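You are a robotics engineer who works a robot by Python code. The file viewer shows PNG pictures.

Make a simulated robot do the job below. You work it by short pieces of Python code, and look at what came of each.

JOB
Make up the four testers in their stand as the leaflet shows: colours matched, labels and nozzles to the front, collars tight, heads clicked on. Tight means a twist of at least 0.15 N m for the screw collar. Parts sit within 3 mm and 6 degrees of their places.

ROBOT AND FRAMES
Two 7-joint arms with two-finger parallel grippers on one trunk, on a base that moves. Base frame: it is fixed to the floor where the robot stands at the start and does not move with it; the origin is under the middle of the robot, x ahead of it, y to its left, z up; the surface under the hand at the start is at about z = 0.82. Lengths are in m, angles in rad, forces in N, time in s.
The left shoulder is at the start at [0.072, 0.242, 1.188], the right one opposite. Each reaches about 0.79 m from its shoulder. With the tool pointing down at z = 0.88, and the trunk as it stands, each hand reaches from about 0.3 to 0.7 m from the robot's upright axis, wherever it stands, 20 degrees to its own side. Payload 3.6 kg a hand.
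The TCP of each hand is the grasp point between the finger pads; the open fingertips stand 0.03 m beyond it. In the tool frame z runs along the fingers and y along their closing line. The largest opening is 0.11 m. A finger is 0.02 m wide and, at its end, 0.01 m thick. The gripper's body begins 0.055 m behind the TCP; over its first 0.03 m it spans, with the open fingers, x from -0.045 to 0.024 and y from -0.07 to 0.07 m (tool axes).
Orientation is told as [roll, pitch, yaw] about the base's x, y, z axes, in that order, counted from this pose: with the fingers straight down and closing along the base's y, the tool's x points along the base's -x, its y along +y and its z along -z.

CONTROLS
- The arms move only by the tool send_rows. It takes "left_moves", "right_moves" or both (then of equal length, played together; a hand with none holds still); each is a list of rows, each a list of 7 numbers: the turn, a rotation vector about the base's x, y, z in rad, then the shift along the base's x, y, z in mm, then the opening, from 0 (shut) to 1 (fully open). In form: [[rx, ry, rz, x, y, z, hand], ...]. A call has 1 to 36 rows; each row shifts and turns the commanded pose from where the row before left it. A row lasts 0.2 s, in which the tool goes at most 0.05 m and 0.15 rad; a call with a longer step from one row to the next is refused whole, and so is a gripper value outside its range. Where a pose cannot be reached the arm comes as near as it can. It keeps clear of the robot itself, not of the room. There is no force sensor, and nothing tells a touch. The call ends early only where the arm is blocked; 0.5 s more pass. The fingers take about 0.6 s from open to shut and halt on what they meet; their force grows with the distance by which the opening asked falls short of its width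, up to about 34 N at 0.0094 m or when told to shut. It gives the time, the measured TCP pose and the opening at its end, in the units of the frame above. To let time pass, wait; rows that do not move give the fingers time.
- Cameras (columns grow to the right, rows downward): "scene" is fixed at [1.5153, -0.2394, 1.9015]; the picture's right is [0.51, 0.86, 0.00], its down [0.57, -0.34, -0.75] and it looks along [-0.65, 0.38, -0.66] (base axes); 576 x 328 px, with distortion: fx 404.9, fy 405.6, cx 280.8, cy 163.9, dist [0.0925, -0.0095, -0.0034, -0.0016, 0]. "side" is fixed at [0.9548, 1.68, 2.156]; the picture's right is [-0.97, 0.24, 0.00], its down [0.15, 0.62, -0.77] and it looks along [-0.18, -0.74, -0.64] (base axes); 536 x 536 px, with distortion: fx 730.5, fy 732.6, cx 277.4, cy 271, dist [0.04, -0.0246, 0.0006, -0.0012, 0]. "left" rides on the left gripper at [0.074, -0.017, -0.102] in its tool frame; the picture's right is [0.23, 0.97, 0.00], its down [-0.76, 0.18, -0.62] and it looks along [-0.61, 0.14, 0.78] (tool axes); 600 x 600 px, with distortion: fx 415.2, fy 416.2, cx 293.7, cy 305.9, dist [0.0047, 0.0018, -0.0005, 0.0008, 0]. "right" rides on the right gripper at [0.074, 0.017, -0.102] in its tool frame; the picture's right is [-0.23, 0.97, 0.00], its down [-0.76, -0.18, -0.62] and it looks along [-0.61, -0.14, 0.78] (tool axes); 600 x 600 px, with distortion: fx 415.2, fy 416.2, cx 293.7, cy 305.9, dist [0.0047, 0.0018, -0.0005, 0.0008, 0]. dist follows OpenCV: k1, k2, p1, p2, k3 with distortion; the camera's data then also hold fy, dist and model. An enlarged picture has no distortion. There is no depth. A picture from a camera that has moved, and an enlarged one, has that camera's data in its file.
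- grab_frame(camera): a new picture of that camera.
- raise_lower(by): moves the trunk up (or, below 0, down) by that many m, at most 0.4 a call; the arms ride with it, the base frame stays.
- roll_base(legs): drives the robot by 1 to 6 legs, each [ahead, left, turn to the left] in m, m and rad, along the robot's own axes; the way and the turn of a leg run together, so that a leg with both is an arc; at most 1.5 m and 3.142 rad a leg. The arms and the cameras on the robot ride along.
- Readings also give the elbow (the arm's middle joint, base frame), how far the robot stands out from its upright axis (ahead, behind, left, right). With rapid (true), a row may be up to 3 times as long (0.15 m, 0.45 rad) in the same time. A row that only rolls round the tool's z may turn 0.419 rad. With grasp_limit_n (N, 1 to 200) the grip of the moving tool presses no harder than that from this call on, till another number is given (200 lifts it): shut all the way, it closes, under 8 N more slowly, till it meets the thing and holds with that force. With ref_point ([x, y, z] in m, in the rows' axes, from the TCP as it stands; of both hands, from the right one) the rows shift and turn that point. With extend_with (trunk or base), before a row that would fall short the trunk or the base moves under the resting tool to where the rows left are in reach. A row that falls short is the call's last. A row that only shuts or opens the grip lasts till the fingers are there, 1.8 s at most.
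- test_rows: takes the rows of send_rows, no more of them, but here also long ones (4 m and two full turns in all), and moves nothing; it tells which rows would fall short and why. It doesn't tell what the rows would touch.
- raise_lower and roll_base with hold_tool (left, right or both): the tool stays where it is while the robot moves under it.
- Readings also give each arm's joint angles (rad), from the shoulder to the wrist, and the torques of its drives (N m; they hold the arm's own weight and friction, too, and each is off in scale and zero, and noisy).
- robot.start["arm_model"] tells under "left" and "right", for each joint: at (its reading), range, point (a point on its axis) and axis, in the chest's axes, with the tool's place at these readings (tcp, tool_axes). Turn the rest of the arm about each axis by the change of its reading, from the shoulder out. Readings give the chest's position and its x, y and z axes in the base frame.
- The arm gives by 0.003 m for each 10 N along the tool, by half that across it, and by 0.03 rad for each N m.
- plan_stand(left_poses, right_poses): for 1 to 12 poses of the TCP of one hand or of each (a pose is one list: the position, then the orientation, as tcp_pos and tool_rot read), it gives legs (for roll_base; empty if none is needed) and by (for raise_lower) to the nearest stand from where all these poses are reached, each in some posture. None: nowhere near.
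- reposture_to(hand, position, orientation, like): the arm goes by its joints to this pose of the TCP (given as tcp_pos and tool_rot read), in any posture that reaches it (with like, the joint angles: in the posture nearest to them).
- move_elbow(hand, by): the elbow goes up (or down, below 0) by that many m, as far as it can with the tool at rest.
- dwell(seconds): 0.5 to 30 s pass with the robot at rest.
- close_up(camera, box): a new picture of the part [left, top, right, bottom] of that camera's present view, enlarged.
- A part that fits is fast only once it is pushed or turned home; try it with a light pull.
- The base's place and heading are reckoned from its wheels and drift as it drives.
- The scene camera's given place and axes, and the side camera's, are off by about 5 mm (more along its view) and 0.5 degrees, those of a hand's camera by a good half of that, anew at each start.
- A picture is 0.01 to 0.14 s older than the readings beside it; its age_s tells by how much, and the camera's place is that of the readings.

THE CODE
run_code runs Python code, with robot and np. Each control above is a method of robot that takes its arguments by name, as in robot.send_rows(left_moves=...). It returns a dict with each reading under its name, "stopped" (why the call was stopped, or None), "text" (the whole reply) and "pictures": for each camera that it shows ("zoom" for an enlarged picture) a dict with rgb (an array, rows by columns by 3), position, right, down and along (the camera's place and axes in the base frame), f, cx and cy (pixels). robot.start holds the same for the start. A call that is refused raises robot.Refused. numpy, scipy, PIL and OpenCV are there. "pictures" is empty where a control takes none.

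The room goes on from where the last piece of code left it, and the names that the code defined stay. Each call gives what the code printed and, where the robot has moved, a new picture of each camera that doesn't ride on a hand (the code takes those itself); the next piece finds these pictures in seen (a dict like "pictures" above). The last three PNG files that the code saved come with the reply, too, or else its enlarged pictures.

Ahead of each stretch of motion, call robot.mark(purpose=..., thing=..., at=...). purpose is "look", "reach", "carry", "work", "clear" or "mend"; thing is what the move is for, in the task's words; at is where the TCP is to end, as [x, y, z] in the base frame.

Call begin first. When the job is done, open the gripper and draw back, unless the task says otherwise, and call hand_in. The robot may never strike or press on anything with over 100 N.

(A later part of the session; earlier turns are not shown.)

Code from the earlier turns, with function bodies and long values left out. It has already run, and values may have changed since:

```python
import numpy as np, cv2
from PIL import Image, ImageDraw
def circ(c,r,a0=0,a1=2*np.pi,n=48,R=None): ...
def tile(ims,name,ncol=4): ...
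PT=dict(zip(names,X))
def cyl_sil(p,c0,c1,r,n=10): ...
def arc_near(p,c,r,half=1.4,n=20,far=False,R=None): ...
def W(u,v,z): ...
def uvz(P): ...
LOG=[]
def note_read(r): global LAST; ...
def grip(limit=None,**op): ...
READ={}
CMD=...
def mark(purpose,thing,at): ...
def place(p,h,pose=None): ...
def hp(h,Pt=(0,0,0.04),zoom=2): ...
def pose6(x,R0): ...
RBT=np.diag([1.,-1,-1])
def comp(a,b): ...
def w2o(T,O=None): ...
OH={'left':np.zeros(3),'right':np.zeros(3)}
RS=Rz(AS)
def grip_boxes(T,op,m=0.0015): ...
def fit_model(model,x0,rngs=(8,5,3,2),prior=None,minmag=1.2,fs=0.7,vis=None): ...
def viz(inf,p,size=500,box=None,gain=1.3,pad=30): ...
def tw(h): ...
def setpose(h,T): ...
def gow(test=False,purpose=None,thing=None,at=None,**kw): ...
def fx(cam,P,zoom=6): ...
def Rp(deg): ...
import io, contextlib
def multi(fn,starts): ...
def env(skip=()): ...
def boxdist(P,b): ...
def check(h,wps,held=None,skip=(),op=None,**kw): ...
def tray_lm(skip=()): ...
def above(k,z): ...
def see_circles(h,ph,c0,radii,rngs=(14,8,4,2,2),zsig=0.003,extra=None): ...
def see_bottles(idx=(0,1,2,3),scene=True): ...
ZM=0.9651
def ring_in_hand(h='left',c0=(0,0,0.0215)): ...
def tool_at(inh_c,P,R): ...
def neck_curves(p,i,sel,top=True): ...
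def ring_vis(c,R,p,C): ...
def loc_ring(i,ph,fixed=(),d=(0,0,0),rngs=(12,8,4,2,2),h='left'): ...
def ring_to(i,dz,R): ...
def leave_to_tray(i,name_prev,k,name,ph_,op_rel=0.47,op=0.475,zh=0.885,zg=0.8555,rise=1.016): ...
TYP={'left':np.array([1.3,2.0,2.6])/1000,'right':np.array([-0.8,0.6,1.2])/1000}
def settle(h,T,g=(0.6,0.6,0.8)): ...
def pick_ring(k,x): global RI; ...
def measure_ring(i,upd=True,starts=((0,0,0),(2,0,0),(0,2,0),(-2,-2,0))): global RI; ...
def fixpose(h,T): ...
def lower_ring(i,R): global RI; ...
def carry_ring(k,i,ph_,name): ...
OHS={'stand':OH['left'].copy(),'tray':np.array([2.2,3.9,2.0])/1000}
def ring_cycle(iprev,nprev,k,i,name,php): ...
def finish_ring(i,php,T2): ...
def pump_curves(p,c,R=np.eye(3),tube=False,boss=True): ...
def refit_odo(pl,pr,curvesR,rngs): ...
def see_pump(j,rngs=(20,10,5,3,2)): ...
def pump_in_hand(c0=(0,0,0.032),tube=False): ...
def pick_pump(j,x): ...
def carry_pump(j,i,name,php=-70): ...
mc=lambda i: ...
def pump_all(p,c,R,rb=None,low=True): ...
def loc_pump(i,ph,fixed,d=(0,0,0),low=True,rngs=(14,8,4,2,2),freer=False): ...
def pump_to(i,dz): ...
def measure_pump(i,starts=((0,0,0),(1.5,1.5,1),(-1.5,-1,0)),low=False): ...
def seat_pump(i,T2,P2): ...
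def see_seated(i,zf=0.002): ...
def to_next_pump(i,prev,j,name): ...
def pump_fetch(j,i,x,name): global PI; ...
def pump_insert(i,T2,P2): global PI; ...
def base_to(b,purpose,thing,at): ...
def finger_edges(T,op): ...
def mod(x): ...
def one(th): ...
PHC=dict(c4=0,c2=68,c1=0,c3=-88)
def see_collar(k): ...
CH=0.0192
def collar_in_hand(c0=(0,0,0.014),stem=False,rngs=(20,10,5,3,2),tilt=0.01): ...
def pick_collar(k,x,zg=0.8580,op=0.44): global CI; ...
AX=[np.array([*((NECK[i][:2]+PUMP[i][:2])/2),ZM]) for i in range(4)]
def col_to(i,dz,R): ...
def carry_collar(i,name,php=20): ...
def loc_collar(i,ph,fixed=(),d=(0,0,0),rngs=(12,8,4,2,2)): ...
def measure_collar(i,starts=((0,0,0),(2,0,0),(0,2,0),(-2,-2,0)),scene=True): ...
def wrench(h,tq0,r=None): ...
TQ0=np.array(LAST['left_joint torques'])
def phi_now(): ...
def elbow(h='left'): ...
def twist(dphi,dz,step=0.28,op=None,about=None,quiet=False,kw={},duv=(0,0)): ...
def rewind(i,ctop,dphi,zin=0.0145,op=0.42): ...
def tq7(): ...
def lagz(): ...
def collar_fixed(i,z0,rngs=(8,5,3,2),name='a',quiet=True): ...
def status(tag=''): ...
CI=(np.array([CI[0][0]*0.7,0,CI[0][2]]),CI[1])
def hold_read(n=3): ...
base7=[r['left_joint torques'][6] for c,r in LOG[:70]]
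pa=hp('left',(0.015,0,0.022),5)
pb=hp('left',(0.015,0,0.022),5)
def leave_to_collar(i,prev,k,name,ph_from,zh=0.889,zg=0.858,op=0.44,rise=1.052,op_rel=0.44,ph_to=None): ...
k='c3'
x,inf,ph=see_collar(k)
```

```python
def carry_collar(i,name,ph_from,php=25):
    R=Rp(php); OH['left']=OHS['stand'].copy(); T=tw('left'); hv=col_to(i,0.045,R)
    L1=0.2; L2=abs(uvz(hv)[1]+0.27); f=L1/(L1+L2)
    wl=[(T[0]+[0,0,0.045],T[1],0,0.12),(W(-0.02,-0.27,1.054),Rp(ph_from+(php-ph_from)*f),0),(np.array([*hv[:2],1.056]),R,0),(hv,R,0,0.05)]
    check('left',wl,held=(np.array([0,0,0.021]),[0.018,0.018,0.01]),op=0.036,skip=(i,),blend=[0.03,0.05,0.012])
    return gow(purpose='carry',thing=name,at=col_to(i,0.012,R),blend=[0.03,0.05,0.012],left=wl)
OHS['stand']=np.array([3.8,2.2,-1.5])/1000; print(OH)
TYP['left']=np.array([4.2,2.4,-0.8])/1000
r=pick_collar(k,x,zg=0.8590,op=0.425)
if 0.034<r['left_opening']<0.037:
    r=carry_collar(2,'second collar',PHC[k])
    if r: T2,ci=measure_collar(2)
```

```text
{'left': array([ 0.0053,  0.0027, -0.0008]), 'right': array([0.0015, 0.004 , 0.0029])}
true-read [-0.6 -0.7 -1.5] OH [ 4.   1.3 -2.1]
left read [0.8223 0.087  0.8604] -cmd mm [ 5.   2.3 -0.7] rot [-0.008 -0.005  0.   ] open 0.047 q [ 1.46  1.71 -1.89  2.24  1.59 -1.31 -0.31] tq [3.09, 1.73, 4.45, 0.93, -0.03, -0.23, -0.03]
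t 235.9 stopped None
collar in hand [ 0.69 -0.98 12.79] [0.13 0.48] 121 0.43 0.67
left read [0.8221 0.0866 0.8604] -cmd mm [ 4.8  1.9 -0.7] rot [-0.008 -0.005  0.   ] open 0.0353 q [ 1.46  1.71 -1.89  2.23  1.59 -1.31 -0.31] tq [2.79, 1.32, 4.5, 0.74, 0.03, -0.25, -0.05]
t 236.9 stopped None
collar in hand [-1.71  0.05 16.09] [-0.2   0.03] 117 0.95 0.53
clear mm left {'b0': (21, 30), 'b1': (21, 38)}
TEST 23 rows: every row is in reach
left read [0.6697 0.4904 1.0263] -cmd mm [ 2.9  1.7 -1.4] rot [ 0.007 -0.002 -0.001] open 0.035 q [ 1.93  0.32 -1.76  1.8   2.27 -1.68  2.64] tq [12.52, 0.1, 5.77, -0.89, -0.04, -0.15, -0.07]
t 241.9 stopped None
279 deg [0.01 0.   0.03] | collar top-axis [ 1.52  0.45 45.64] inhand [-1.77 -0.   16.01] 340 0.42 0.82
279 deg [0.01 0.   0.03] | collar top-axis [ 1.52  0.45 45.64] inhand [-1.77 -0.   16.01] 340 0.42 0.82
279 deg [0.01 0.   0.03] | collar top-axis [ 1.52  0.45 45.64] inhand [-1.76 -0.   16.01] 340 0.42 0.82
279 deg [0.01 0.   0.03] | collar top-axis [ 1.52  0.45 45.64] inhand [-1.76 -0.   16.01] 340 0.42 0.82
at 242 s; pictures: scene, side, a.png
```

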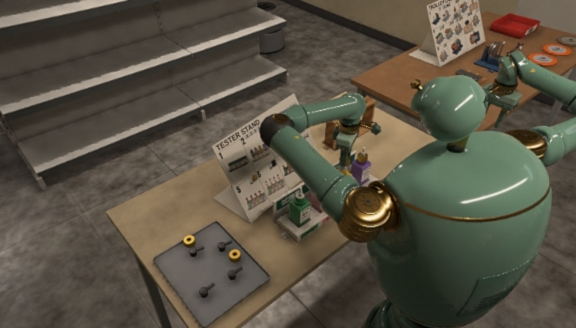

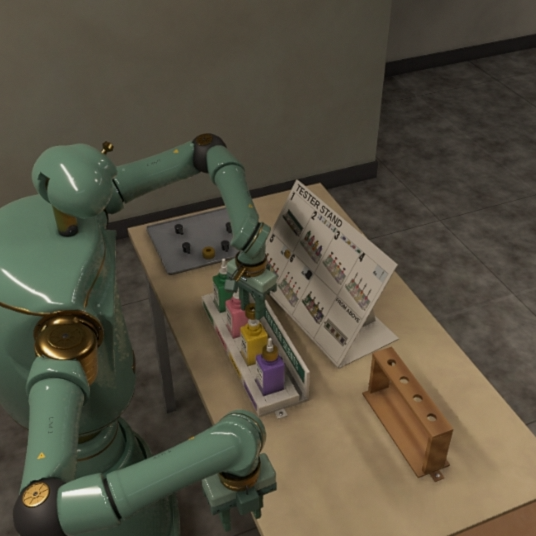

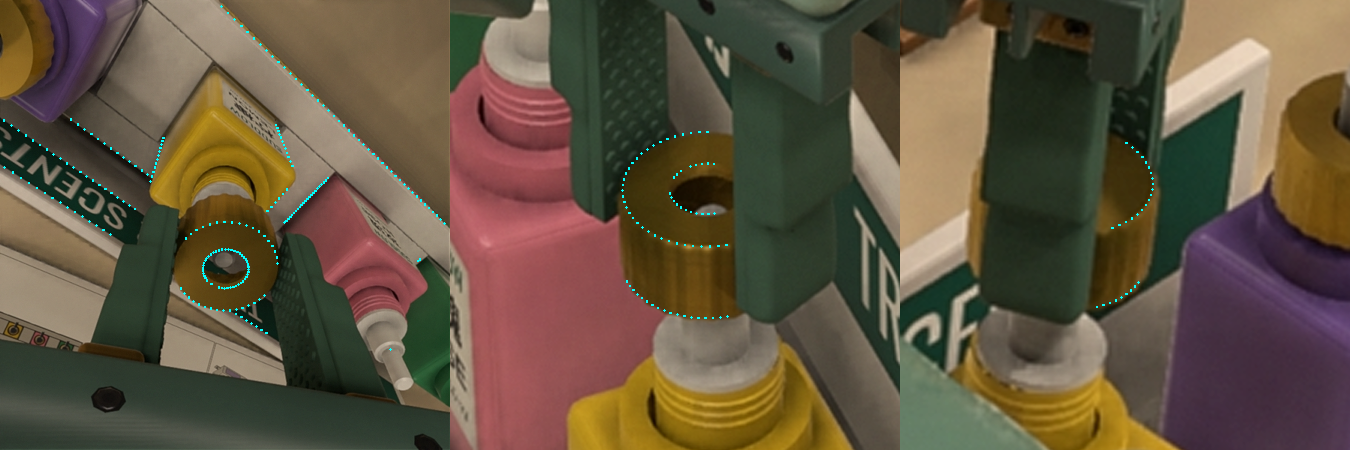

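```python
def start_collar(i,T2,ci,php=25):
    global CI,TQ0
    R=Rp(php); CI=(ci,CI[1]); fixpose('left',T2)
    gow(test=None,v=0.03,blend=0.002,quiet=True,left=[(col_to(i,0.038,R),R,0),(col_to(i,0.0235,R),R,0)])
    T2,ci=measure_collar(i,((0,0,0),(1,1,1))); TQ0=np.array(LAST['left_joint torques']); CI=(ci,CI[1]); fixpose('left',T2); OHS['stand']=OH['left'].copy()
    c,_=comp(T2,CI)
    if np.linalg.norm((c-AX[i])[:2])>0.0025: print('FAR OFF'); return False
    gow(test=None,v=0.012,blend=0.001,left=[(col_to(i,0.0220,R),R,0),(col_to(i,0.0135,R),R,0)])
    T2,ci=measure_collar(i,((0,0,0),(0,0,2),(0,0,5))); c,_=comp(T2,(ci,CI[1])); print('exerted',wrench('left',TQ0))
    if c[2]-ZM>0.0155: print('CAUGHT'); return False
    CI=(ci,CI[1]); T=tw('left'); setpose('left',(T[0]+(T2[0]-T[0])*[0.5,0.5,1],T[1]))
    gow(test=None,v=0.012,left=[(col_to(i,0.0098,R),R,0)]); print('exerted',wrench('left',TQ0))
    y=collar_fixed(i,0.0113,name='b'); return abs(y[2]-ZM-0.0113)<0.0008
ok=start_collar(2,T2,ci); print(ok)
```

```text
true-read [2.2 1.4 0.5]
254 deg [0.01 0.01 0.02] | collar top-axis [-1.    0.   22.82] inhand [-1.86 -0.29 16.01] 325 0.45 0.78
258 deg [0.02 0.01 0.02] | collar top-axis [-0.99 -0.   22.83] inhand [-1.86 -0.29 16.01] 326 0.46 0.79
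true-read [ 0.4  0.8 -0.7]
left read [0.6696 0.4883 0.9956] -cmd mm [ 3.3  0.2 -0.6] rot [ 0.007 -0.002 -0.001] open 0.035 q [ 1.89  0.32 -1.78  1.81  2.2  -1.65  2.64] tq [12.46, -0.58, 5.65, -1.03, -0.04, -0.18, -0.05]
t 244.7 stopped None
236 deg [0.12 0.01 0.05] | collar top-axis [-0.07 -0.67 14.45] inhand [-1.38 -0.26 15.8 ] 314 0.38 0.75
235 deg [0.12 0.01 0.05] | collar top-axis [-0.05 -0.65 14.52] inhand [-1.35 -0.27 15.74] 313 0.38 0.75
236 deg [0.13 0.   0.05] | collar top-axis [-0.05 -0.65 14.51] inhand [-1.36 -0.26 15.77] 314 0.38 0.75
exerted (array([-0.4,  1.5, -0.8]), array([-0.32, -0.11, -0.09]))
left read [0.6708 0.4896 0.9922] -cmd mm [4.7 1.3 0.6] rot [ 0.005 -0.003  0.003] open 0.035 q [ 1.89  0.32 -1.78  1.8   2.19 -1.65  2.64] tq [10.96, -0.24, 4.75, -0.94, -0.05, -0.11, -0.07]
t 245.2 stopped None
exerted (array([-0.7,  1. , -4.3]), array([-0.12, -0.19, -0.11]))
   collar top [-0.05  0.09 11.11] pump lifted -0.07 REL 11.18 150 0.73
True
at 245 s; pictures: scene, side, a.png, b.png
```

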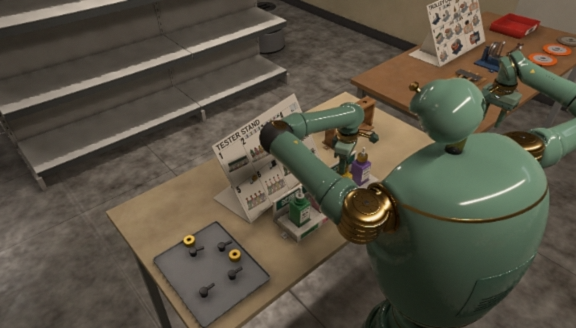

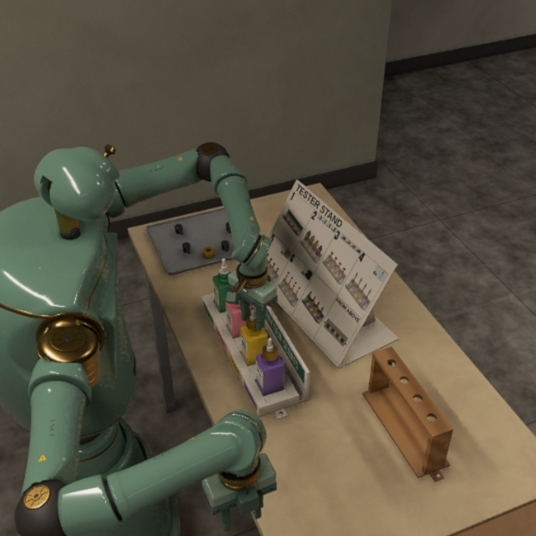

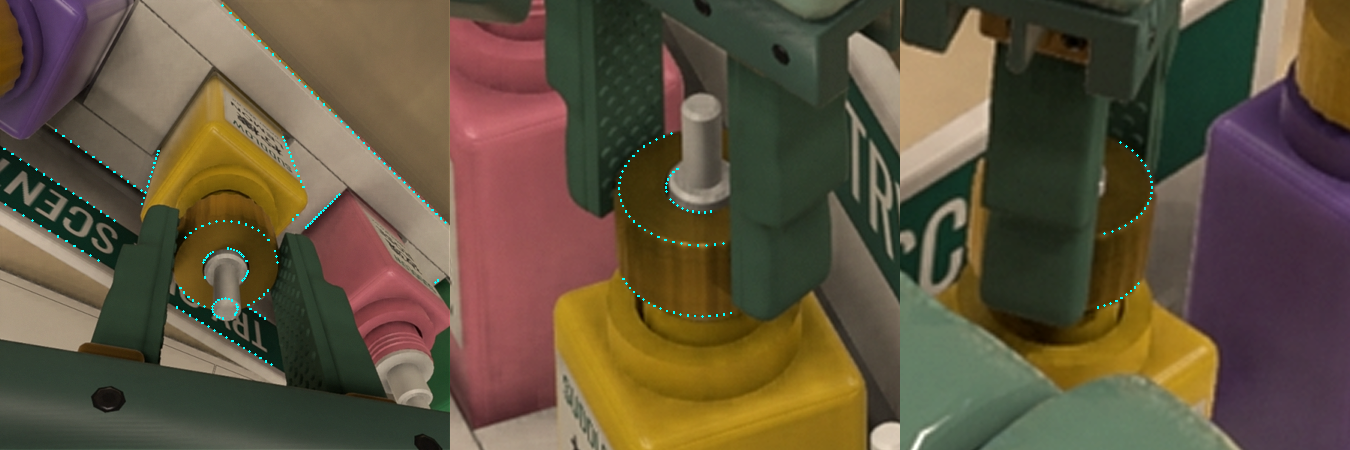

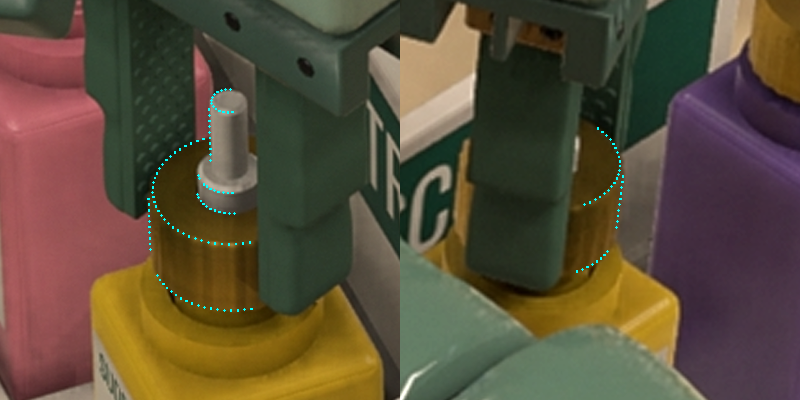

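```python
def stroke(i,deg,rel0,extra=0.0010):
    dz=-(0.00316*deg/360+extra*deg/330)
    r=twist(-deg,dz,step=0.30,quiet=True); status()
    y=collar_fixed(i,rel0-0.00316*deg/360); return y
def regrip(i,y,deg,rel):
    global CI
    if y[5]>0.0005: T=tw('left'); gow(test=None,v=0.01,quiet=True,left=[(T[0]-[0,0,y[5]+0.0003],T[1],0)])
    rewind(i,np.array([*AX[i][:2],ZM+rel]),deg,zin=0.0145)
    zin=READ['left'][0][2]+0.0003-ZM-rel
    ph=hp('left',(0,0,0.02),2.2); q=place(ph,'left'); gb=grip_boxes((np.zeros(3),np.eye(3)),LAST['left_opening'],0.001)
    def mod(x):
        c=np.array(x); occ=gb+[(c+RBT@[0,0,0.017],RBT,[0.007,0.007,0.0168])]
        top=c-[0,0,0.0374-rel]
        return [(q,circ(c,0.01705,n=64,R=RBT),occ),(q,arc_near(q,c,0.0075,1.2,R=RBT),occ),(q,circ(top,0.0036,n=24,R=RBT),gb)]+[(q,C,gb) for C in cyl_sil(q,top+[0,0,0.002],top+[0,0,0.017],0.0041)]
    x,inf=fit_model(mod,[0,0,zin],rngs=(20,10,5,3,2),prior=lambda x:[(x[2]-zin)/0.0004]); print('   collar in tool',np.round(x*1000,2),'z by reading',round(zin*1000,1),inf['n'],inf['inl'])
    if np.hypot(x[0],x[1])>0.0013 and inf['inl']>0.55:
        T=tw('left'); gow(test=None,v=0.02,quiet=True,left=[(T[0]+T[1]@[x[0],x[1],0],T[1],CMD['left'][2])]); OH['left']=OH['left']-T[1]@[x[0],x[1],0]; x[:2]=0
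    grip(limit=12,left=0); CI=(np.array([x[0],0,x[2]]),CI[1]); tile([viz(inf,ph,400,(0,0,600,600))],'b')
mark('work','screw collar on lemon bottle',CMD['left'][0]-[0,0,0.006])
y=stroke(2,335,0.0112); rel=y[2]-ZM-y[5]
if abs(rel-0.0083)<0.0007: regrip(2,y,335,rel); status()
```

```text
phi 50 tq7 -0.08 lag 0.004 q7 -2.73 err [4.7 2.4 2.1] open 0.035 elbow [ 0.006 -0.222  1.08 ] None
   collar top [0.59 0.05 8.1 ] pump lifted -0.42 REL 8.52 202 0.83
left read [0.671  0.4901 0.9875] -cmd mm [ 5.3  1.3 -0.1] rot [ 0.    -0.001  0.003] open 0.0465 q [ 1.32  0.25 -1.14  1.8   2.27 -2.55 -2.73] tq [12.14, -1.49, 5.32, 1.46, -0.08, -0.16, 0.0]
t 250.4 stopped None
left read [0.6683 0.4895 0.9881] -cmd mm [ 3.4  1.8 -0.9] rot [ 0.003 -0.004  0.004] open 0.0465 q [ 2.16  0.2  -2.13  1.8   2.3  -1.24  2.4 ] tq [12.47, 0.79, 5.07, -1.81, -0.07, -0.2, -0.07]
t 254.1 stopped None
   collar in tool [-0.41  0.87 14.31] z by reading 14.8 91 0.74
left read [0.668  0.4891 0.9886] -cmd mm [ 3.1  1.4 -0.4] rot [0.005 0.002 0.003] open 0.0352 q [ 2.17  0.21 -2.13  1.8   2.29 -1.24  2.41] tq [13.03, 0.77, 5.06, -1.88, -0.07, -0.05, 0.0]
t 255.6 stopped None
 phi 25 tq7 0.0 lag 0.003 q7 2.407 err [ 3.1  1.4 -0.4] open 0.0352 elbow [ 0.014 -0.208  1.309] None
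at 256 s; pictures: scene, side, a.png, b.png
```

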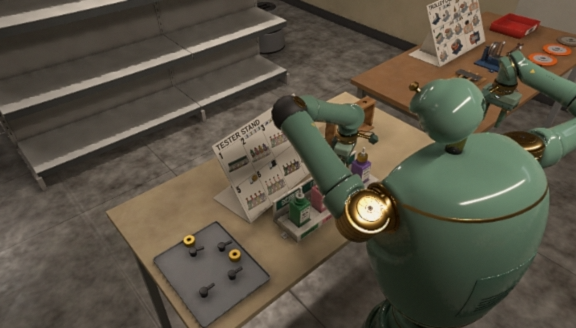

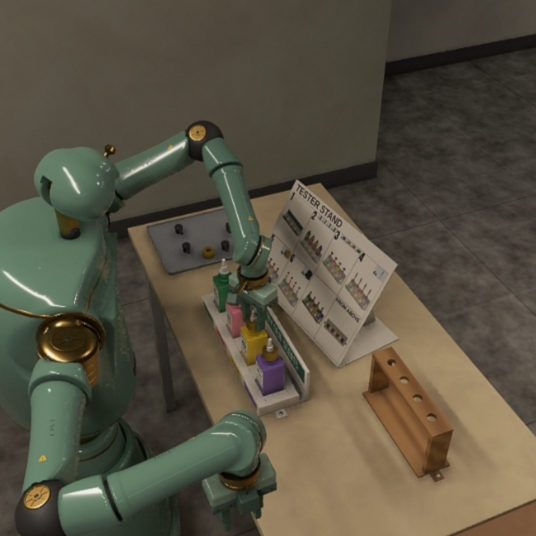

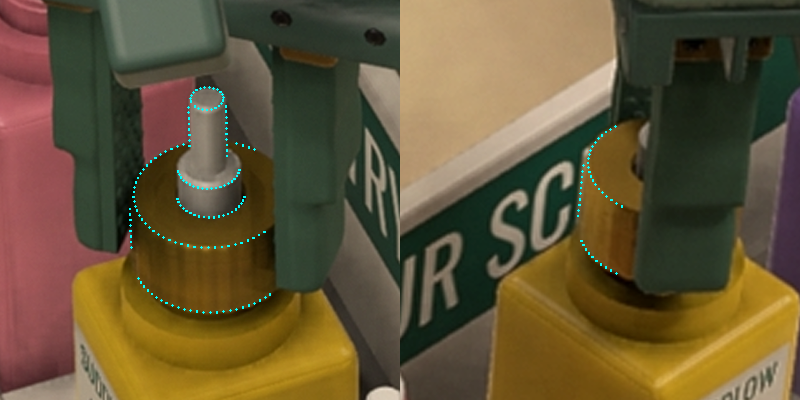

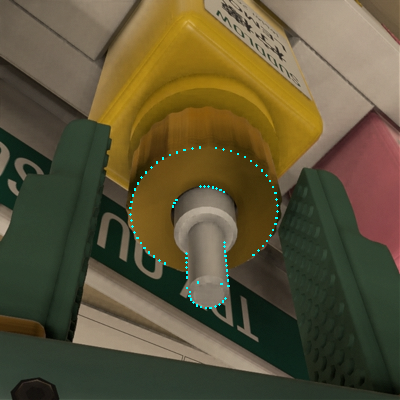

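```python
def tighten(i,first=35,step=12,maxdeg=110):
    tot=0; hits=0; vals=[]
    while tot<maxdeg:
        d=first if tot==0 else step
        r=twist(-d,-0.00316*d/360-0.00005,step=0.2,quiet=True); tot+=d; vals.append((tot,tq7(),round(lagz(),3)))
        if r['stopped']: break
        if tq7()<-0.24: hits+=1; step=6
        if hits>=2: break
    print(vals); status(); return hits>=2
y=stroke(2,335,0.0083,extra=0.0022); rel=y[2]-ZM-y[5]
if abs(rel-0.0054)<0.0007 and tq7()>-0.2:
    regrip(2,y,110,rel); ok=tighten(2); y=collar_fixed(2,0.0049); print(ok)
```

```text
phi 50 tq7 -0.06 lag -0.003 q7 -2.791 err [3.7 0.3 0.7] open 0.0351 elbow [ 0.003 -0.226  1.081] None
   collar top [-0.33 -0.46  5.34] pump lifted -0.38 REL 5.72 200 0.82
left read [0.6681 0.4884 0.9825] -cmd mm [ 3.4  0.6 -1.3] rot [ 0.008 -0.001  0.001] open 0.0463 q [ 1.31  0.26 -1.14  1.8   2.23 -2.52 -2.77] tq [12.32, -1.71, 5.3, 1.21, -0.04, -0.16, 0.0]
t 261.0 stopped None
left read [0.6695 0.4887 0.9852] -cmd mm [ 4.6  1.  -1. ] rot [-0.004  0.004  0.008] open 0.0463 q [ 1.59  0.33 -1.47  1.8   2.15 -2.04 -1.09] tq [13.0, -0.49, 5.61, 0.41, 0.03, -0.17, 0.0]
t 262.8 stopped None
   collar in tool [-1.21 -0.33 14.52] z by reading 14.7 95 0.73
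left read [0.6695 0.4892 0.9851] -cmd mm [ 4.6  1.5 -1.1] rot [-0.004 -0.001  0.001] open 0.0353 q [ 1.59  0.33 -1.47  1.8   2.15 -2.05 -1.09] tq [12.7, -0.78, 5.5, 0.32, -0.03, -0.2, 0.04]
t 263.9 stopped None
[(35, -0.1, np.float64(-0.001)), (47, -0.03, np.float64(0.007)), (59, -0.28, np.float64(0.005)), (65, -0.16, np.float64(0.003)), (71, -0.24, np.float64(0.005)), (77, -0.38, np.float64(0.012))]
 phi 83 tq7 -0.38 lag 0.012 q7 -2.274 err [ 3.4  2.  -1.7] open 0.0344 elbow [ 0.002 -0.233  1.104] None
   collar top [0.54 0.07 5.07] pump lifted -0.1 REL 5.17 263 0.84
True
at 270 s; pictures: scene, side, b.png, a.png
```

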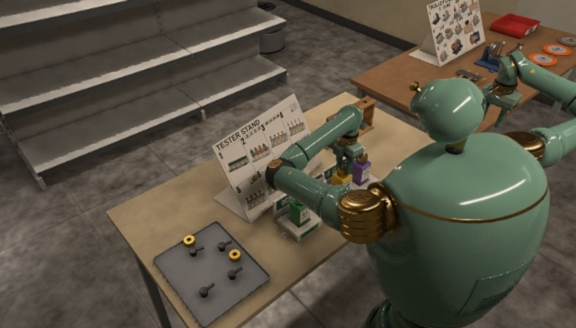

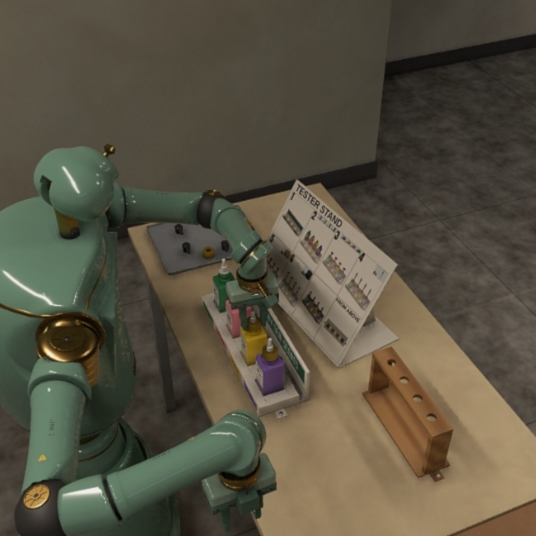

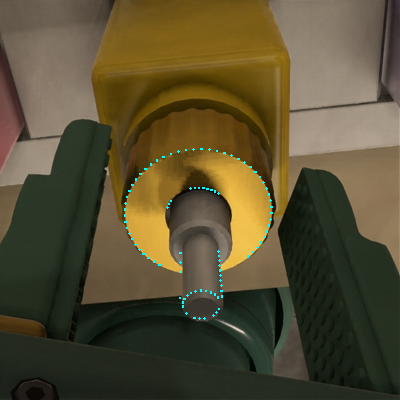

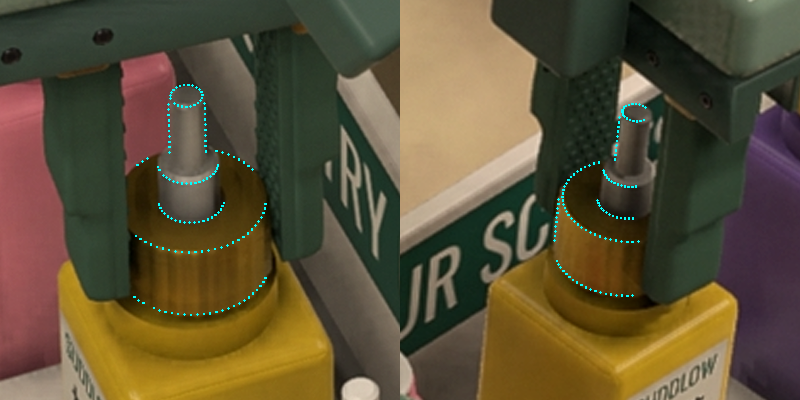

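```python
def collar_in_hand(c0=(0,0,0.014),stem=False,rngs=(20,10,5,3,2),tilt=0.005):
    zin=READ['left'][0][2]-0.0005-0.8434
    ph=hp('left',(0,0,0.02),2.2); q=place(ph,'left'); gb=grip_boxes((np.zeros(3),np.eye(3)),LAST['left_opening'],0.001)
    def mod(x):
        c,R=pose6([*x,0],RBT)
        return [(q,circ(c,r_,n=64,R=R),gb) for r_ in(0.0075,0.01705)]
    x,inf=fit_model(mod,[0,0,zin,0,0],rngs=rngs,prior=lambda x:np.r_[x[3:]/tilt,(x[2]-zin)/0.0002]); print('collar in hand',np.round(x[:3]*1000,2),round(zin*1000,1),inf['n'],inf['med'],inf['inl'])
    return pose6([*x,0],RBT),inf,ph
k='c2'; r=leave_to_collar(2,'collar on lemon bottle',k,'third collar',-277); print(elbow())
x,inf,ph=see_collar(k); y=collar_fixed(2,0.005,name='b')
if r and inf['inl']>0.55 and inf['n']>100 and np.linalg.norm(x-PT[k])<0.006:
    r=pick_collar(k,x,zg=0.8590,op=0.44)
    if 0.034<r['left_opening']<0.037:
        r=carry_collar(1,'third collar',PHC[k],25)
        if r: T2,ci=measure_collar(1,scene=False)
```

```text
left read [0.6707 0.491  0.9828] -cmd mm [ 4.8  2.3 -2.4] rot [0.001 0.005 0.002] open 0.0484 q [ 1.4   0.29 -1.25  1.8   2.18 -2.35 -2.28] tq [12.12, -1.48, 5.66, 1.05, -0.02, -0.24, -0.08]
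t 270.4 stopped None
clear mm left {'b0': (19, 25), 'b1': (19, 16)}
TEST 36 rows: every row is in reach
left read [0.7376 0.0457 0.8876] -cmd mm [ 2.5 -0.1 -2.3] rot [-0.    -0.006 -0.002] open 0.0484 q [ 1.47  1.57 -1.69  1.94  1.86 -1.46 -0.24] tq [5.25, 1.32, 5.28, 0.39, -0.05, -0.18, 0.03]
t 278.2 stopped None
[ 0.2   -0.538  1.177]
seen-expected mm [1.07 2.14 2.64] 123 0.52 0.76
   collar top [-0.   -0.8   4.88] pump lifted -0.08 REL 4.97 381 0.82
true-read [ 0.8  0.2 -1.2] OH [ 4.4  1.3 -2.3]
left read [0.7417 0.0477 0.861 ] -cmd mm [ 6.7  1.2 -0.3] rot [-0.    -0.006 -0.002] open 0.0484 q [ 1.42  1.54 -1.72  1.92  1.79 -1.36 -0.26] tq [5.22, 1.66, 5.12, -0.04, -0.07, -0.15, -0.07]
t 279.5 stopped None
collar in hand [-1.72  0.37 16.87] 17.1 126 0.89 0.56
left read [0.7402 0.0469 0.8597] -cmd mm [ 5.2  0.4 -1.6] rot [ 0.001 -0.008 -0.002] open 0.0354 q [ 1.42  1.54 -1.72  1.91  1.79 -1.37 -0.26] tq [5.57, 2.01, 5.12, 0.17, -0.01, -0.18, -0.05]
t 281.0 stopped None
collar in hand [-0.86 -0.24 15.92] 15.8 119 0.89 0.58
clear mm left {'b0': (21, 36)}
TEST 21 rows: every row is in reach
left read [0.694  0.3913 1.0256] -cmd mm [ 4.8  1.3 -2. ] rot [ 0.005 -0.005  0.004] open 0.0354 q [ 1.96  0.65 -1.76  2.07  2.26 -1.73  2.61] tq [11.71, -0.7, 5.33, -0.75, -0.06, -0.11, 0.01]
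t 285.9 stopped None
275 deg [-0.01 -0.22  0.23] | collar top-axis [-0.23 -0.23 43.56] inhand [-1.11 -0.23 16.15] 327 0.38 0.84
275 deg [-0.01 -0.22  0.23] | collar top-axis [-0.23 -0.23 43.56] inhand [-1.11 -0.23 16.15] 327 0.38 0.84
275 deg [-0.01 -0.22  0.23] | collar top-axis [-0.23 -0.23 43.57] inhand [-1.11 -0.23 16.15] 327 0.38 0.84
275 deg [-0.01 -0.22  0.23] | collar top-axis [-0.23 -0.23 43.56] inhand [-1.11 -0.23 16.15] 327 0.38 0.84
at 286 s; pictures: scene, side, b.png, a.png
```

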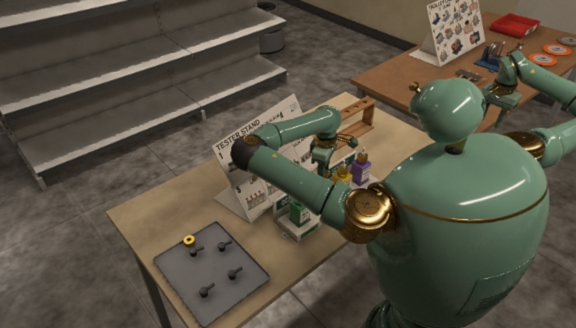

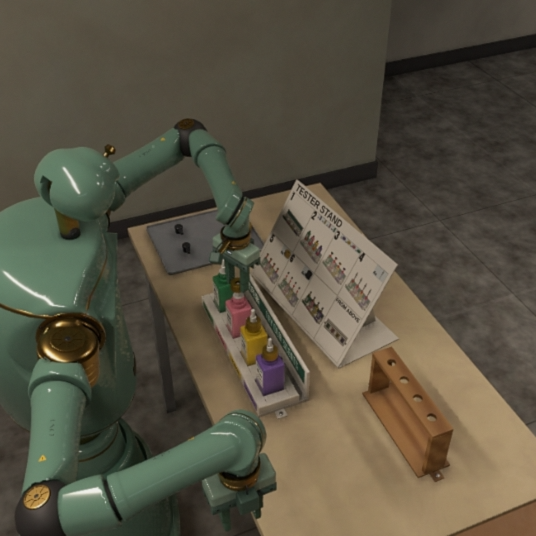

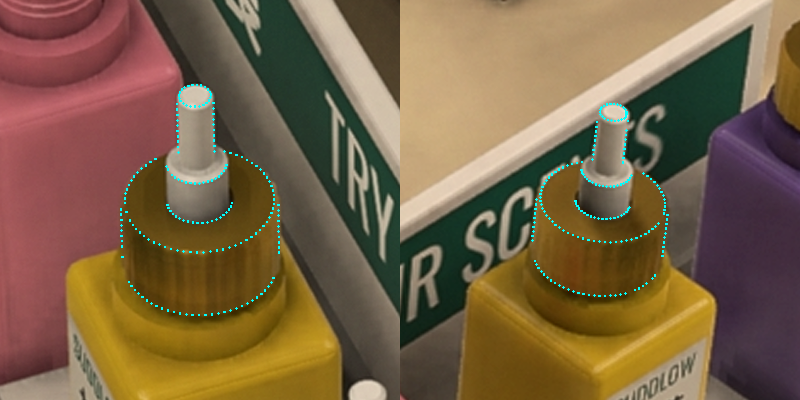

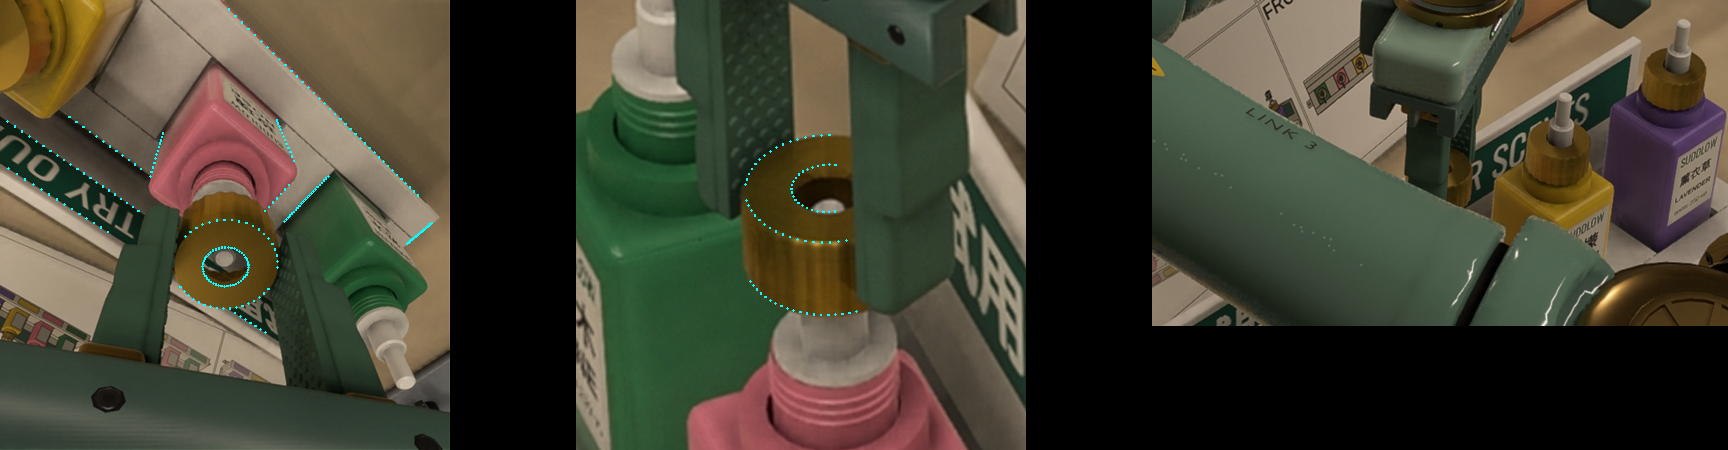

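```python
_mc=measure_collar
def measure_collar(i,starts=((0,0,0),(2,0,0),(0,2,0),(-2,-2,0)),scene=False): return _mc(i,starts,scene)
def collar_fixed(i,z0,rngs=(8,5,3,2),name='a',scene=False):
    c0=AX[i]+[0,0,z0]; ps=[fx('side',c0)]+([fx('scene',c0)] if scene else []); gb=grip_boxes(tw('left'),LAST['left_opening'],0.002)
    def one(dz):
        def mod(y):
            x=y[:3]; f=np.array([y[3],y[4],ZM+0.002+y[5]])
            stem=[(f+[0,0,0.025],RS,[0.0042,0.0042,0.0098]),(f+[0,0,0.0075],RS,[0.0065,0.0065,0.0072])]
            out=[(p,C,gb+stem) for p in ps for C in(circ(x,0.01705,n=72),arc_near(p,x,0.0075,1.4),arc_near(p,x-[0,0,CH],0.0178,1.2,n=30))+tuple(cyl_sil(p,x-[0,0,0.002],x-[0,0,CH-0.002],0.018))]
            out+=[(p,C,gb) for p in ps for C in [circ(f+[0,0,0.0354],0.0036,n=24),arc_near(p,f+[0,0,0.0147],0.0069,1.4)]+cyl_sil(p,f+[0,0,0.018],f+[0,0,0.033],0.0041)]
            return out
        y,inf=fit_model(mod,np.r_[c0+[0,0,dz],c0[:2],0],rngs=rngs,prior=lambda y:[(y[3]-y[0])/0.0002,(y[4]-y[1])/0.0002,y[5]/0.0005,(y[0]-c0[0])/0.001,(y[1]-c0[1])/0.001]); return y,inf
    with contextlib.redirect_stdout(io.StringIO()): y,inf=multi(one,[0,0.0012,-0.0012])
    print('   collar top',np.round(RS.T@(y[:3]-AX[i])*1000,2),'pump lifted',round(y[5]*1000,2),'REL',round((y[2]-ZM-y[5])*1000,2),inf['n'],inf['inl'])
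    tile([viz(inf,p,400,pad=50) for p in ps],name); return y
ok=start_collar(1,T2,ci); print(ok)
```

```text
true-read [-0.4  1.4 -0.8]
266 deg [-0.02 -0.08  0.26] | collar top-axis [-0.11 -0.25 24.14] inhand [-0.82 -0.39 15.98] 324 0.34 0.82
266 deg [-0.02 -0.08  0.26] | collar top-axis [-0.11 -0.24 24.14] inhand [-0.83 -0.39 15.98] 324 0.34 0.82
true-read [0.5 2.1 0.6]
left read [0.6926 0.3909 0.9951] -cmd mm [ 3.1  0.4 -1.8] rot [ 0.005 -0.004  0.003] open 0.035 q [ 1.9   0.65 -1.79  2.08  2.16 -1.68  2.6 ] tq [11.97, -0.53, 5.66, -0.54, 0.04, -0.16, 0.03]
t 289.2 stopped None
207 deg [-0.06 -0.07  0.27] | collar top-axis [-1.26 -0.49 13.89] inhand [-2.01 -0.31 15.71] 273 0.31 0.76
207 deg [-0.06 -0.07  0.27] | collar top-axis [-1.26 -0.49 13.9 ] inhand [-2.01 -0.31 15.71] 273 0.31 0.76
207 deg [-0.06 -0.07  0.27] | collar top-axis [-1.26 -0.49 13.9 ] inhand [-2.01 -0.32 15.71] 273 0.32 0.76
exerted (array([ 0.9, -0.3,  0.7]), array([0.06, 0.15, 0.03]))
left read [0.6951 0.3924 0.9944] -cmd mm [4.6 1.1 1.6] rot [0.005 0.004 0.002] open 0.0351 q [ 1.89  0.65 -1.79  2.08  2.15 -1.68  2.61] tq [9.44, -0.57, 4.34, -0.58, 0.1, -0.05, -0.04]
t 289.9 stopped None
exerted (array([ 0.2,  0.2, -5. ]), array([ 0.13, -0.06, -0.04]))
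   collar top [-0.23  0.08 12.69] pump lifted 0.03 REL 12.66 102 0.71
False
at 290 s; pictures: scene, side, a.png, b.png
```

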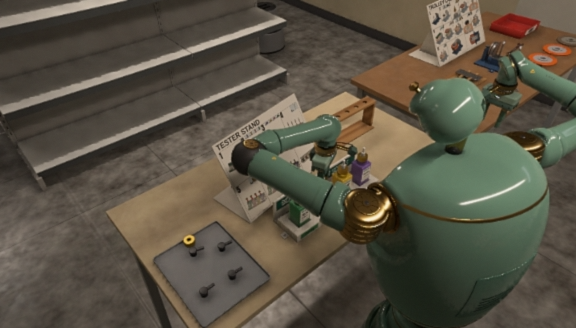

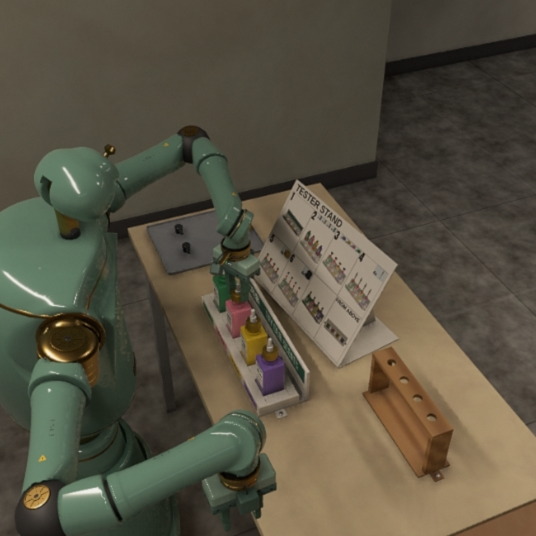

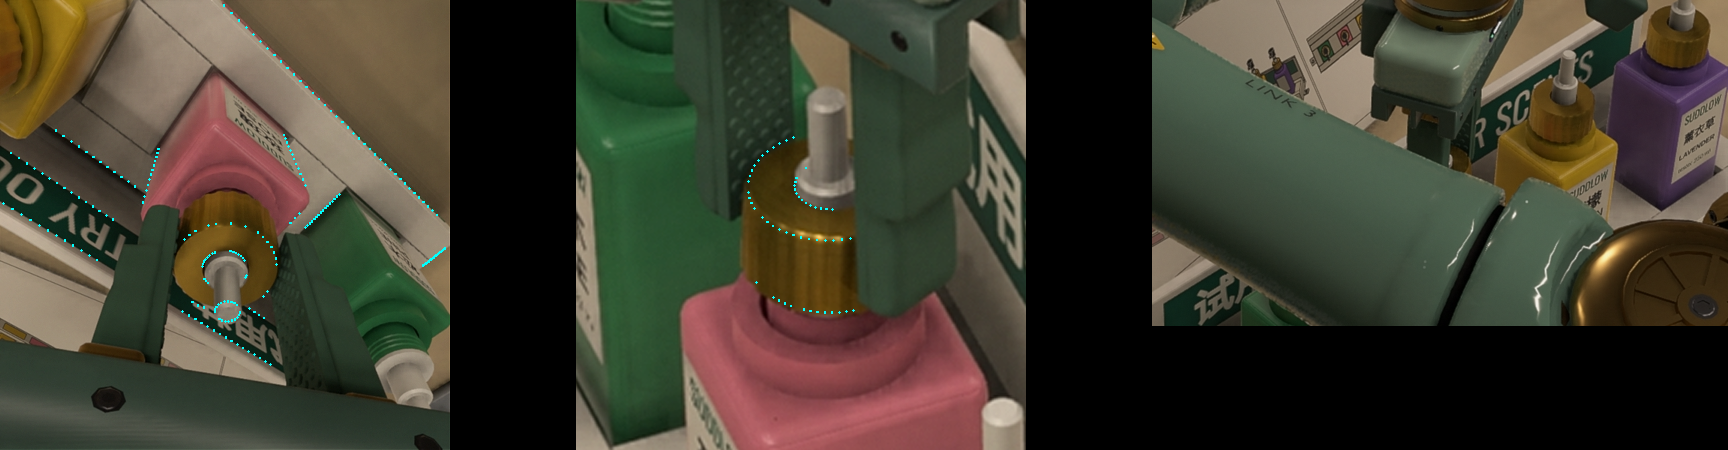

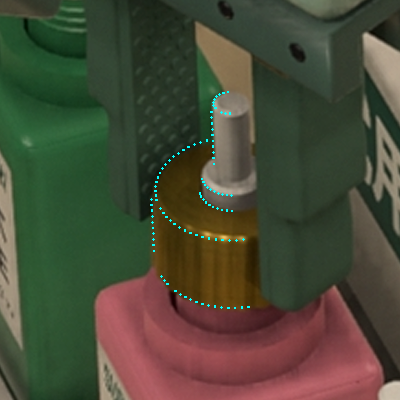

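```python
mark('work','screw collar on rose bottle',CMD['left'][0]-[0,0,0.007])
CI=(np.array([-0.0013,-0.0002,0.0158]),CI[1])
r=twist(-115,-0.0004,step=0.3,quiet=True); status(); print(wrench('left',TQ0)); y=collar_fixed(1,0.0115)
```

```text
phi -90 tq7 -0.07 lag 0.004 q7 0.766 err [ 4.9  1.4 -0.7] open 0.0352 elbow [ 0.004 -0.337  1.164] None
(array([ 2.1,  0.7, -1.5]), array([ 0.08,  0.26, -0.07]))
   collar top [ 0.03 -0.28  9.65] pump lifted 0.15 REL 9.49 153 0.76
at 292 s; pictures: scene, side, a.png
```

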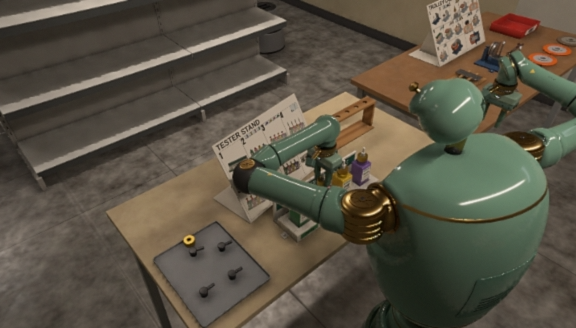

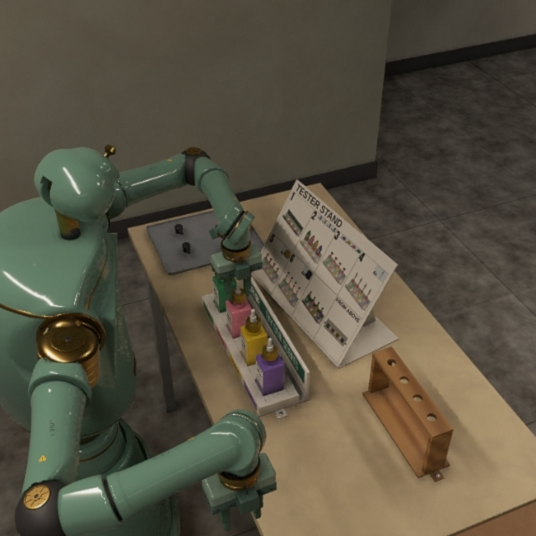

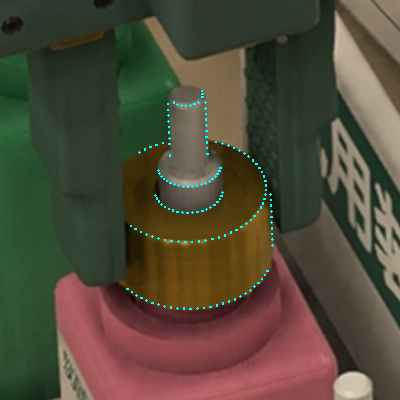

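```python
y=stroke(1,215,0.0097,extra=0.0025); rel=y[2]-ZM-y[5]; print(wrench('left',TQ0))
```

```text
phi 55 tq7 -0.09 lag -0.001 q7 -2.688 err [3.6 1.2 1.5] open 0.0352 elbow [ 0.02  -0.319  1.081] None
   collar top [0.3  0.45 7.85] pump lifted -0.06 REL 7.91 166 0.83
(array([ 5.8, -2.1, -7.8]), array([ 0.65,  0.95, -0.08]))
at 295 s; pictures: scene, side, a.png
```

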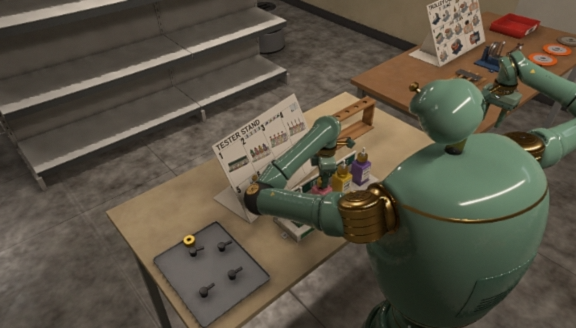

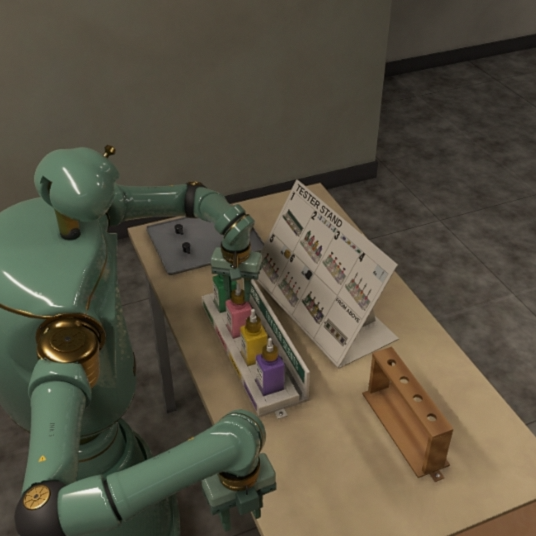

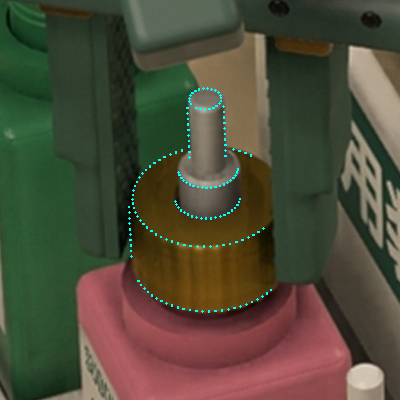

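```python
regrip(1,y,355,rel); status()
y=stroke(1,285,rel,extra=0.0022); rel=y[2]-ZM-y[5]
def tighten(i,first=35,step=12,maxdeg=110):
    tot=0; hits=0; vals=[]
    while tot<maxdeg and LAST['left_joint angles'][6]>-2.78:
        d=first if tot==0 else step
        r=twist(-d,-0.00316*d/360-0.00005,step=0.2,quiet=True); tot+=d; vals.append((tot,tq7(),float(round(lagz(),3))))
        if r['stopped']: break
        if tq7()<-0.24: hits+=1; step=6
        if hits>=2: break
    print(vals); status(); return hits>=2
ok=tighten(1,first=15,step=14); y=collar_fixed(1,0.005); print(ok)
```

```text
left read [0.6948 0.3948 0.9865] -cmd mm [ 4.8  3.1 -2.4] rot [0.005 0.004 0.001] open 0.0462 q [ 1.25  0.57 -1.07  2.08  2.34 -2.54 -2.69] tq [11.43, 0.06, 4.94, 0.98, -0.03, -0.12, 0.06]
t 295.5 stopped None
left read [0.692  0.3929 0.9878] -cmd mm [ 3.3  2.6 -1.9] rot [0.003 0.004 0.005] open 0.0462 q [ 2.14  0.56 -2.1   2.07  2.14 -1.36  2.89] tq [11.65, -0.85, 5.18, -1.12, 0.01, -0.24, -0.07]
t 299.6 stopped None
   collar in tool [-1.03  0.59 14.65] z by reading 15.1 89 0.61
left read [0.6922 0.3924 0.9875] -cmd mm [ 3.5  2.1 -2.2] rot [ 0.001  0.    -0.003] open 0.0346 q [ 2.14  0.56 -2.1   2.07  2.14 -1.36  2.88] tq [10.99, -1.26, 5.18, -1.41, 0.05, -0.22, -0.06]
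t 301.0 stopped None
 phi 50 tq7 -0.06 lag -0.003 q7 2.88 err [ 3.5  2.1 -2.2] open 0.0346 elbow [ 0.014 -0.316  1.289] None
 phi 125 tq7 -0.06 lag 0.0 q7 -1.679 err [ 5.6 -0.2 -0.7] open 0.0345 elbow [ 0.007 -0.337  1.122] None
   collar top [-1.08 -0.04  5.76] pump lifted 0.12 REL 5.64 93 0.84
[(15, -0.04, -0.0), (29, -0.09, -0.003), (43, -0.03, 0.001), (57, -0.07, -0.005), (71, -0.04, 0.0), (85, -0.07, 0.005)]
 phi 40 tq7 -0.07 lag 0.005 q7 -2.962 err [ 3.4  1.9 -0.1] open 0.0345 elbow [ 0.019 -0.322  1.074] None
   collar top [-0.15 -0.34  4.98] pump lifted 0.14 REL 4.83 148 0.84
False
at 310 s; pictures: scene, side, b.png, a.png
```

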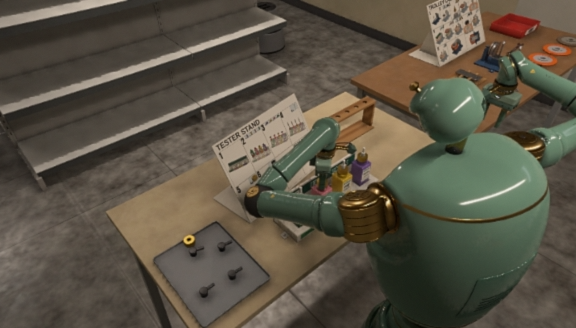

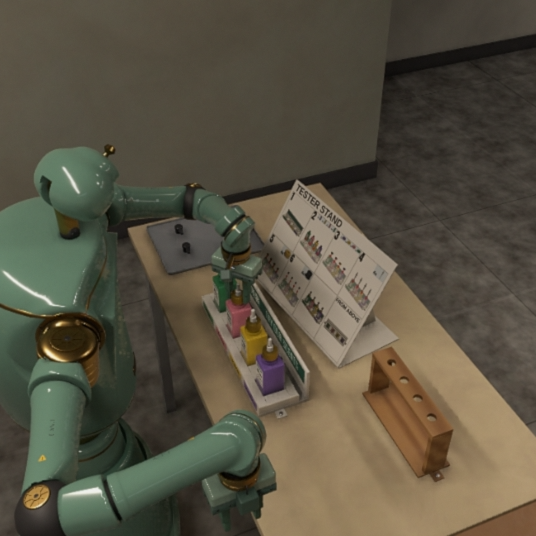

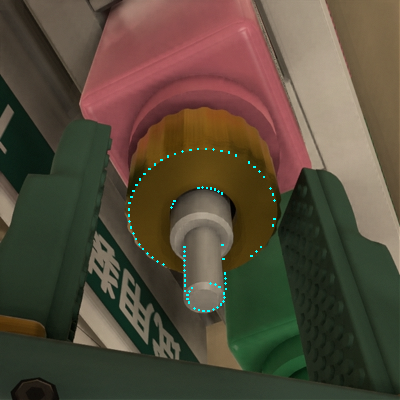

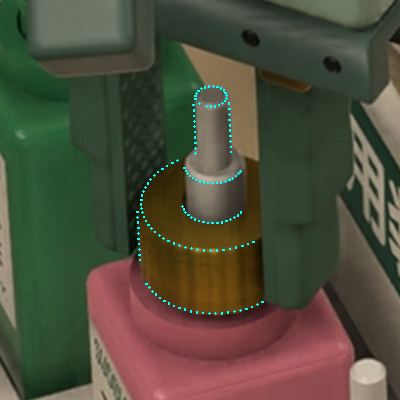

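```python
regrip(1,y,100,0.0050); ok=tighten(1,first=18,step=12); y=collar_fixed(1,0.005); print(ok)
```

```text
left read [0.6929 0.3919 0.9809] -cmd mm [ 4.   1.7 -3.4] rot [0.002 0.004 0.002] open 0.0467 q [ 1.22  0.57 -1.06  2.08  2.32 -2.55 -2.96] tq [11.42, -0.47, 4.87, 1.11, -0.05, -0.13, 0.02]
t 310.8 stopped None
left read [0.6926 0.3913 0.9831] -cmd mm [ 3.9  1.  -3.7] rot [0.002 0.004 0.004] open 0.0467 q [ 1.48  0.65 -1.36  2.08  2.18 -2.13 -1.45] tq [11.86, -0.79, 5.34, 0.58, 0.0, -0.24, 0.02]
t 312.4 stopped None
   collar in tool [-0.1  -0.14 12.73] z by reading 13.3 88 0.78
left read [0.6934 0.3907 0.9832] -cmd mm [ 4.7  0.4 -3.6] rot [0.    0.003 0.004] open 0.0355 q [ 1.49  0.65 -1.36  2.08  2.18 -2.13 -1.45] tq [10.57, -0.02, 5.36, 0.35, -0.06, -0.17, -0.02]
t 313.8 stopped None
[(18, -0.17, 0.006), (30, -0.23, 0.009), (42, -0.09, -0.001), (54, -0.41, 0.008), (60, -0.42, 0.012)]
 phi 80 tq7 -0.42 lag 0.012 q7 -2.368 err [ 3.3  1.7 -2.8] open 0.0351 elbow [ 0.013 -0.328  1.098] None
   collar top [-0.44 -0.29  4.94] pump lifted 0.16 REL 4.78 152 0.82
True
at 318 s; pictures: scene, side, b.png, a.png
```

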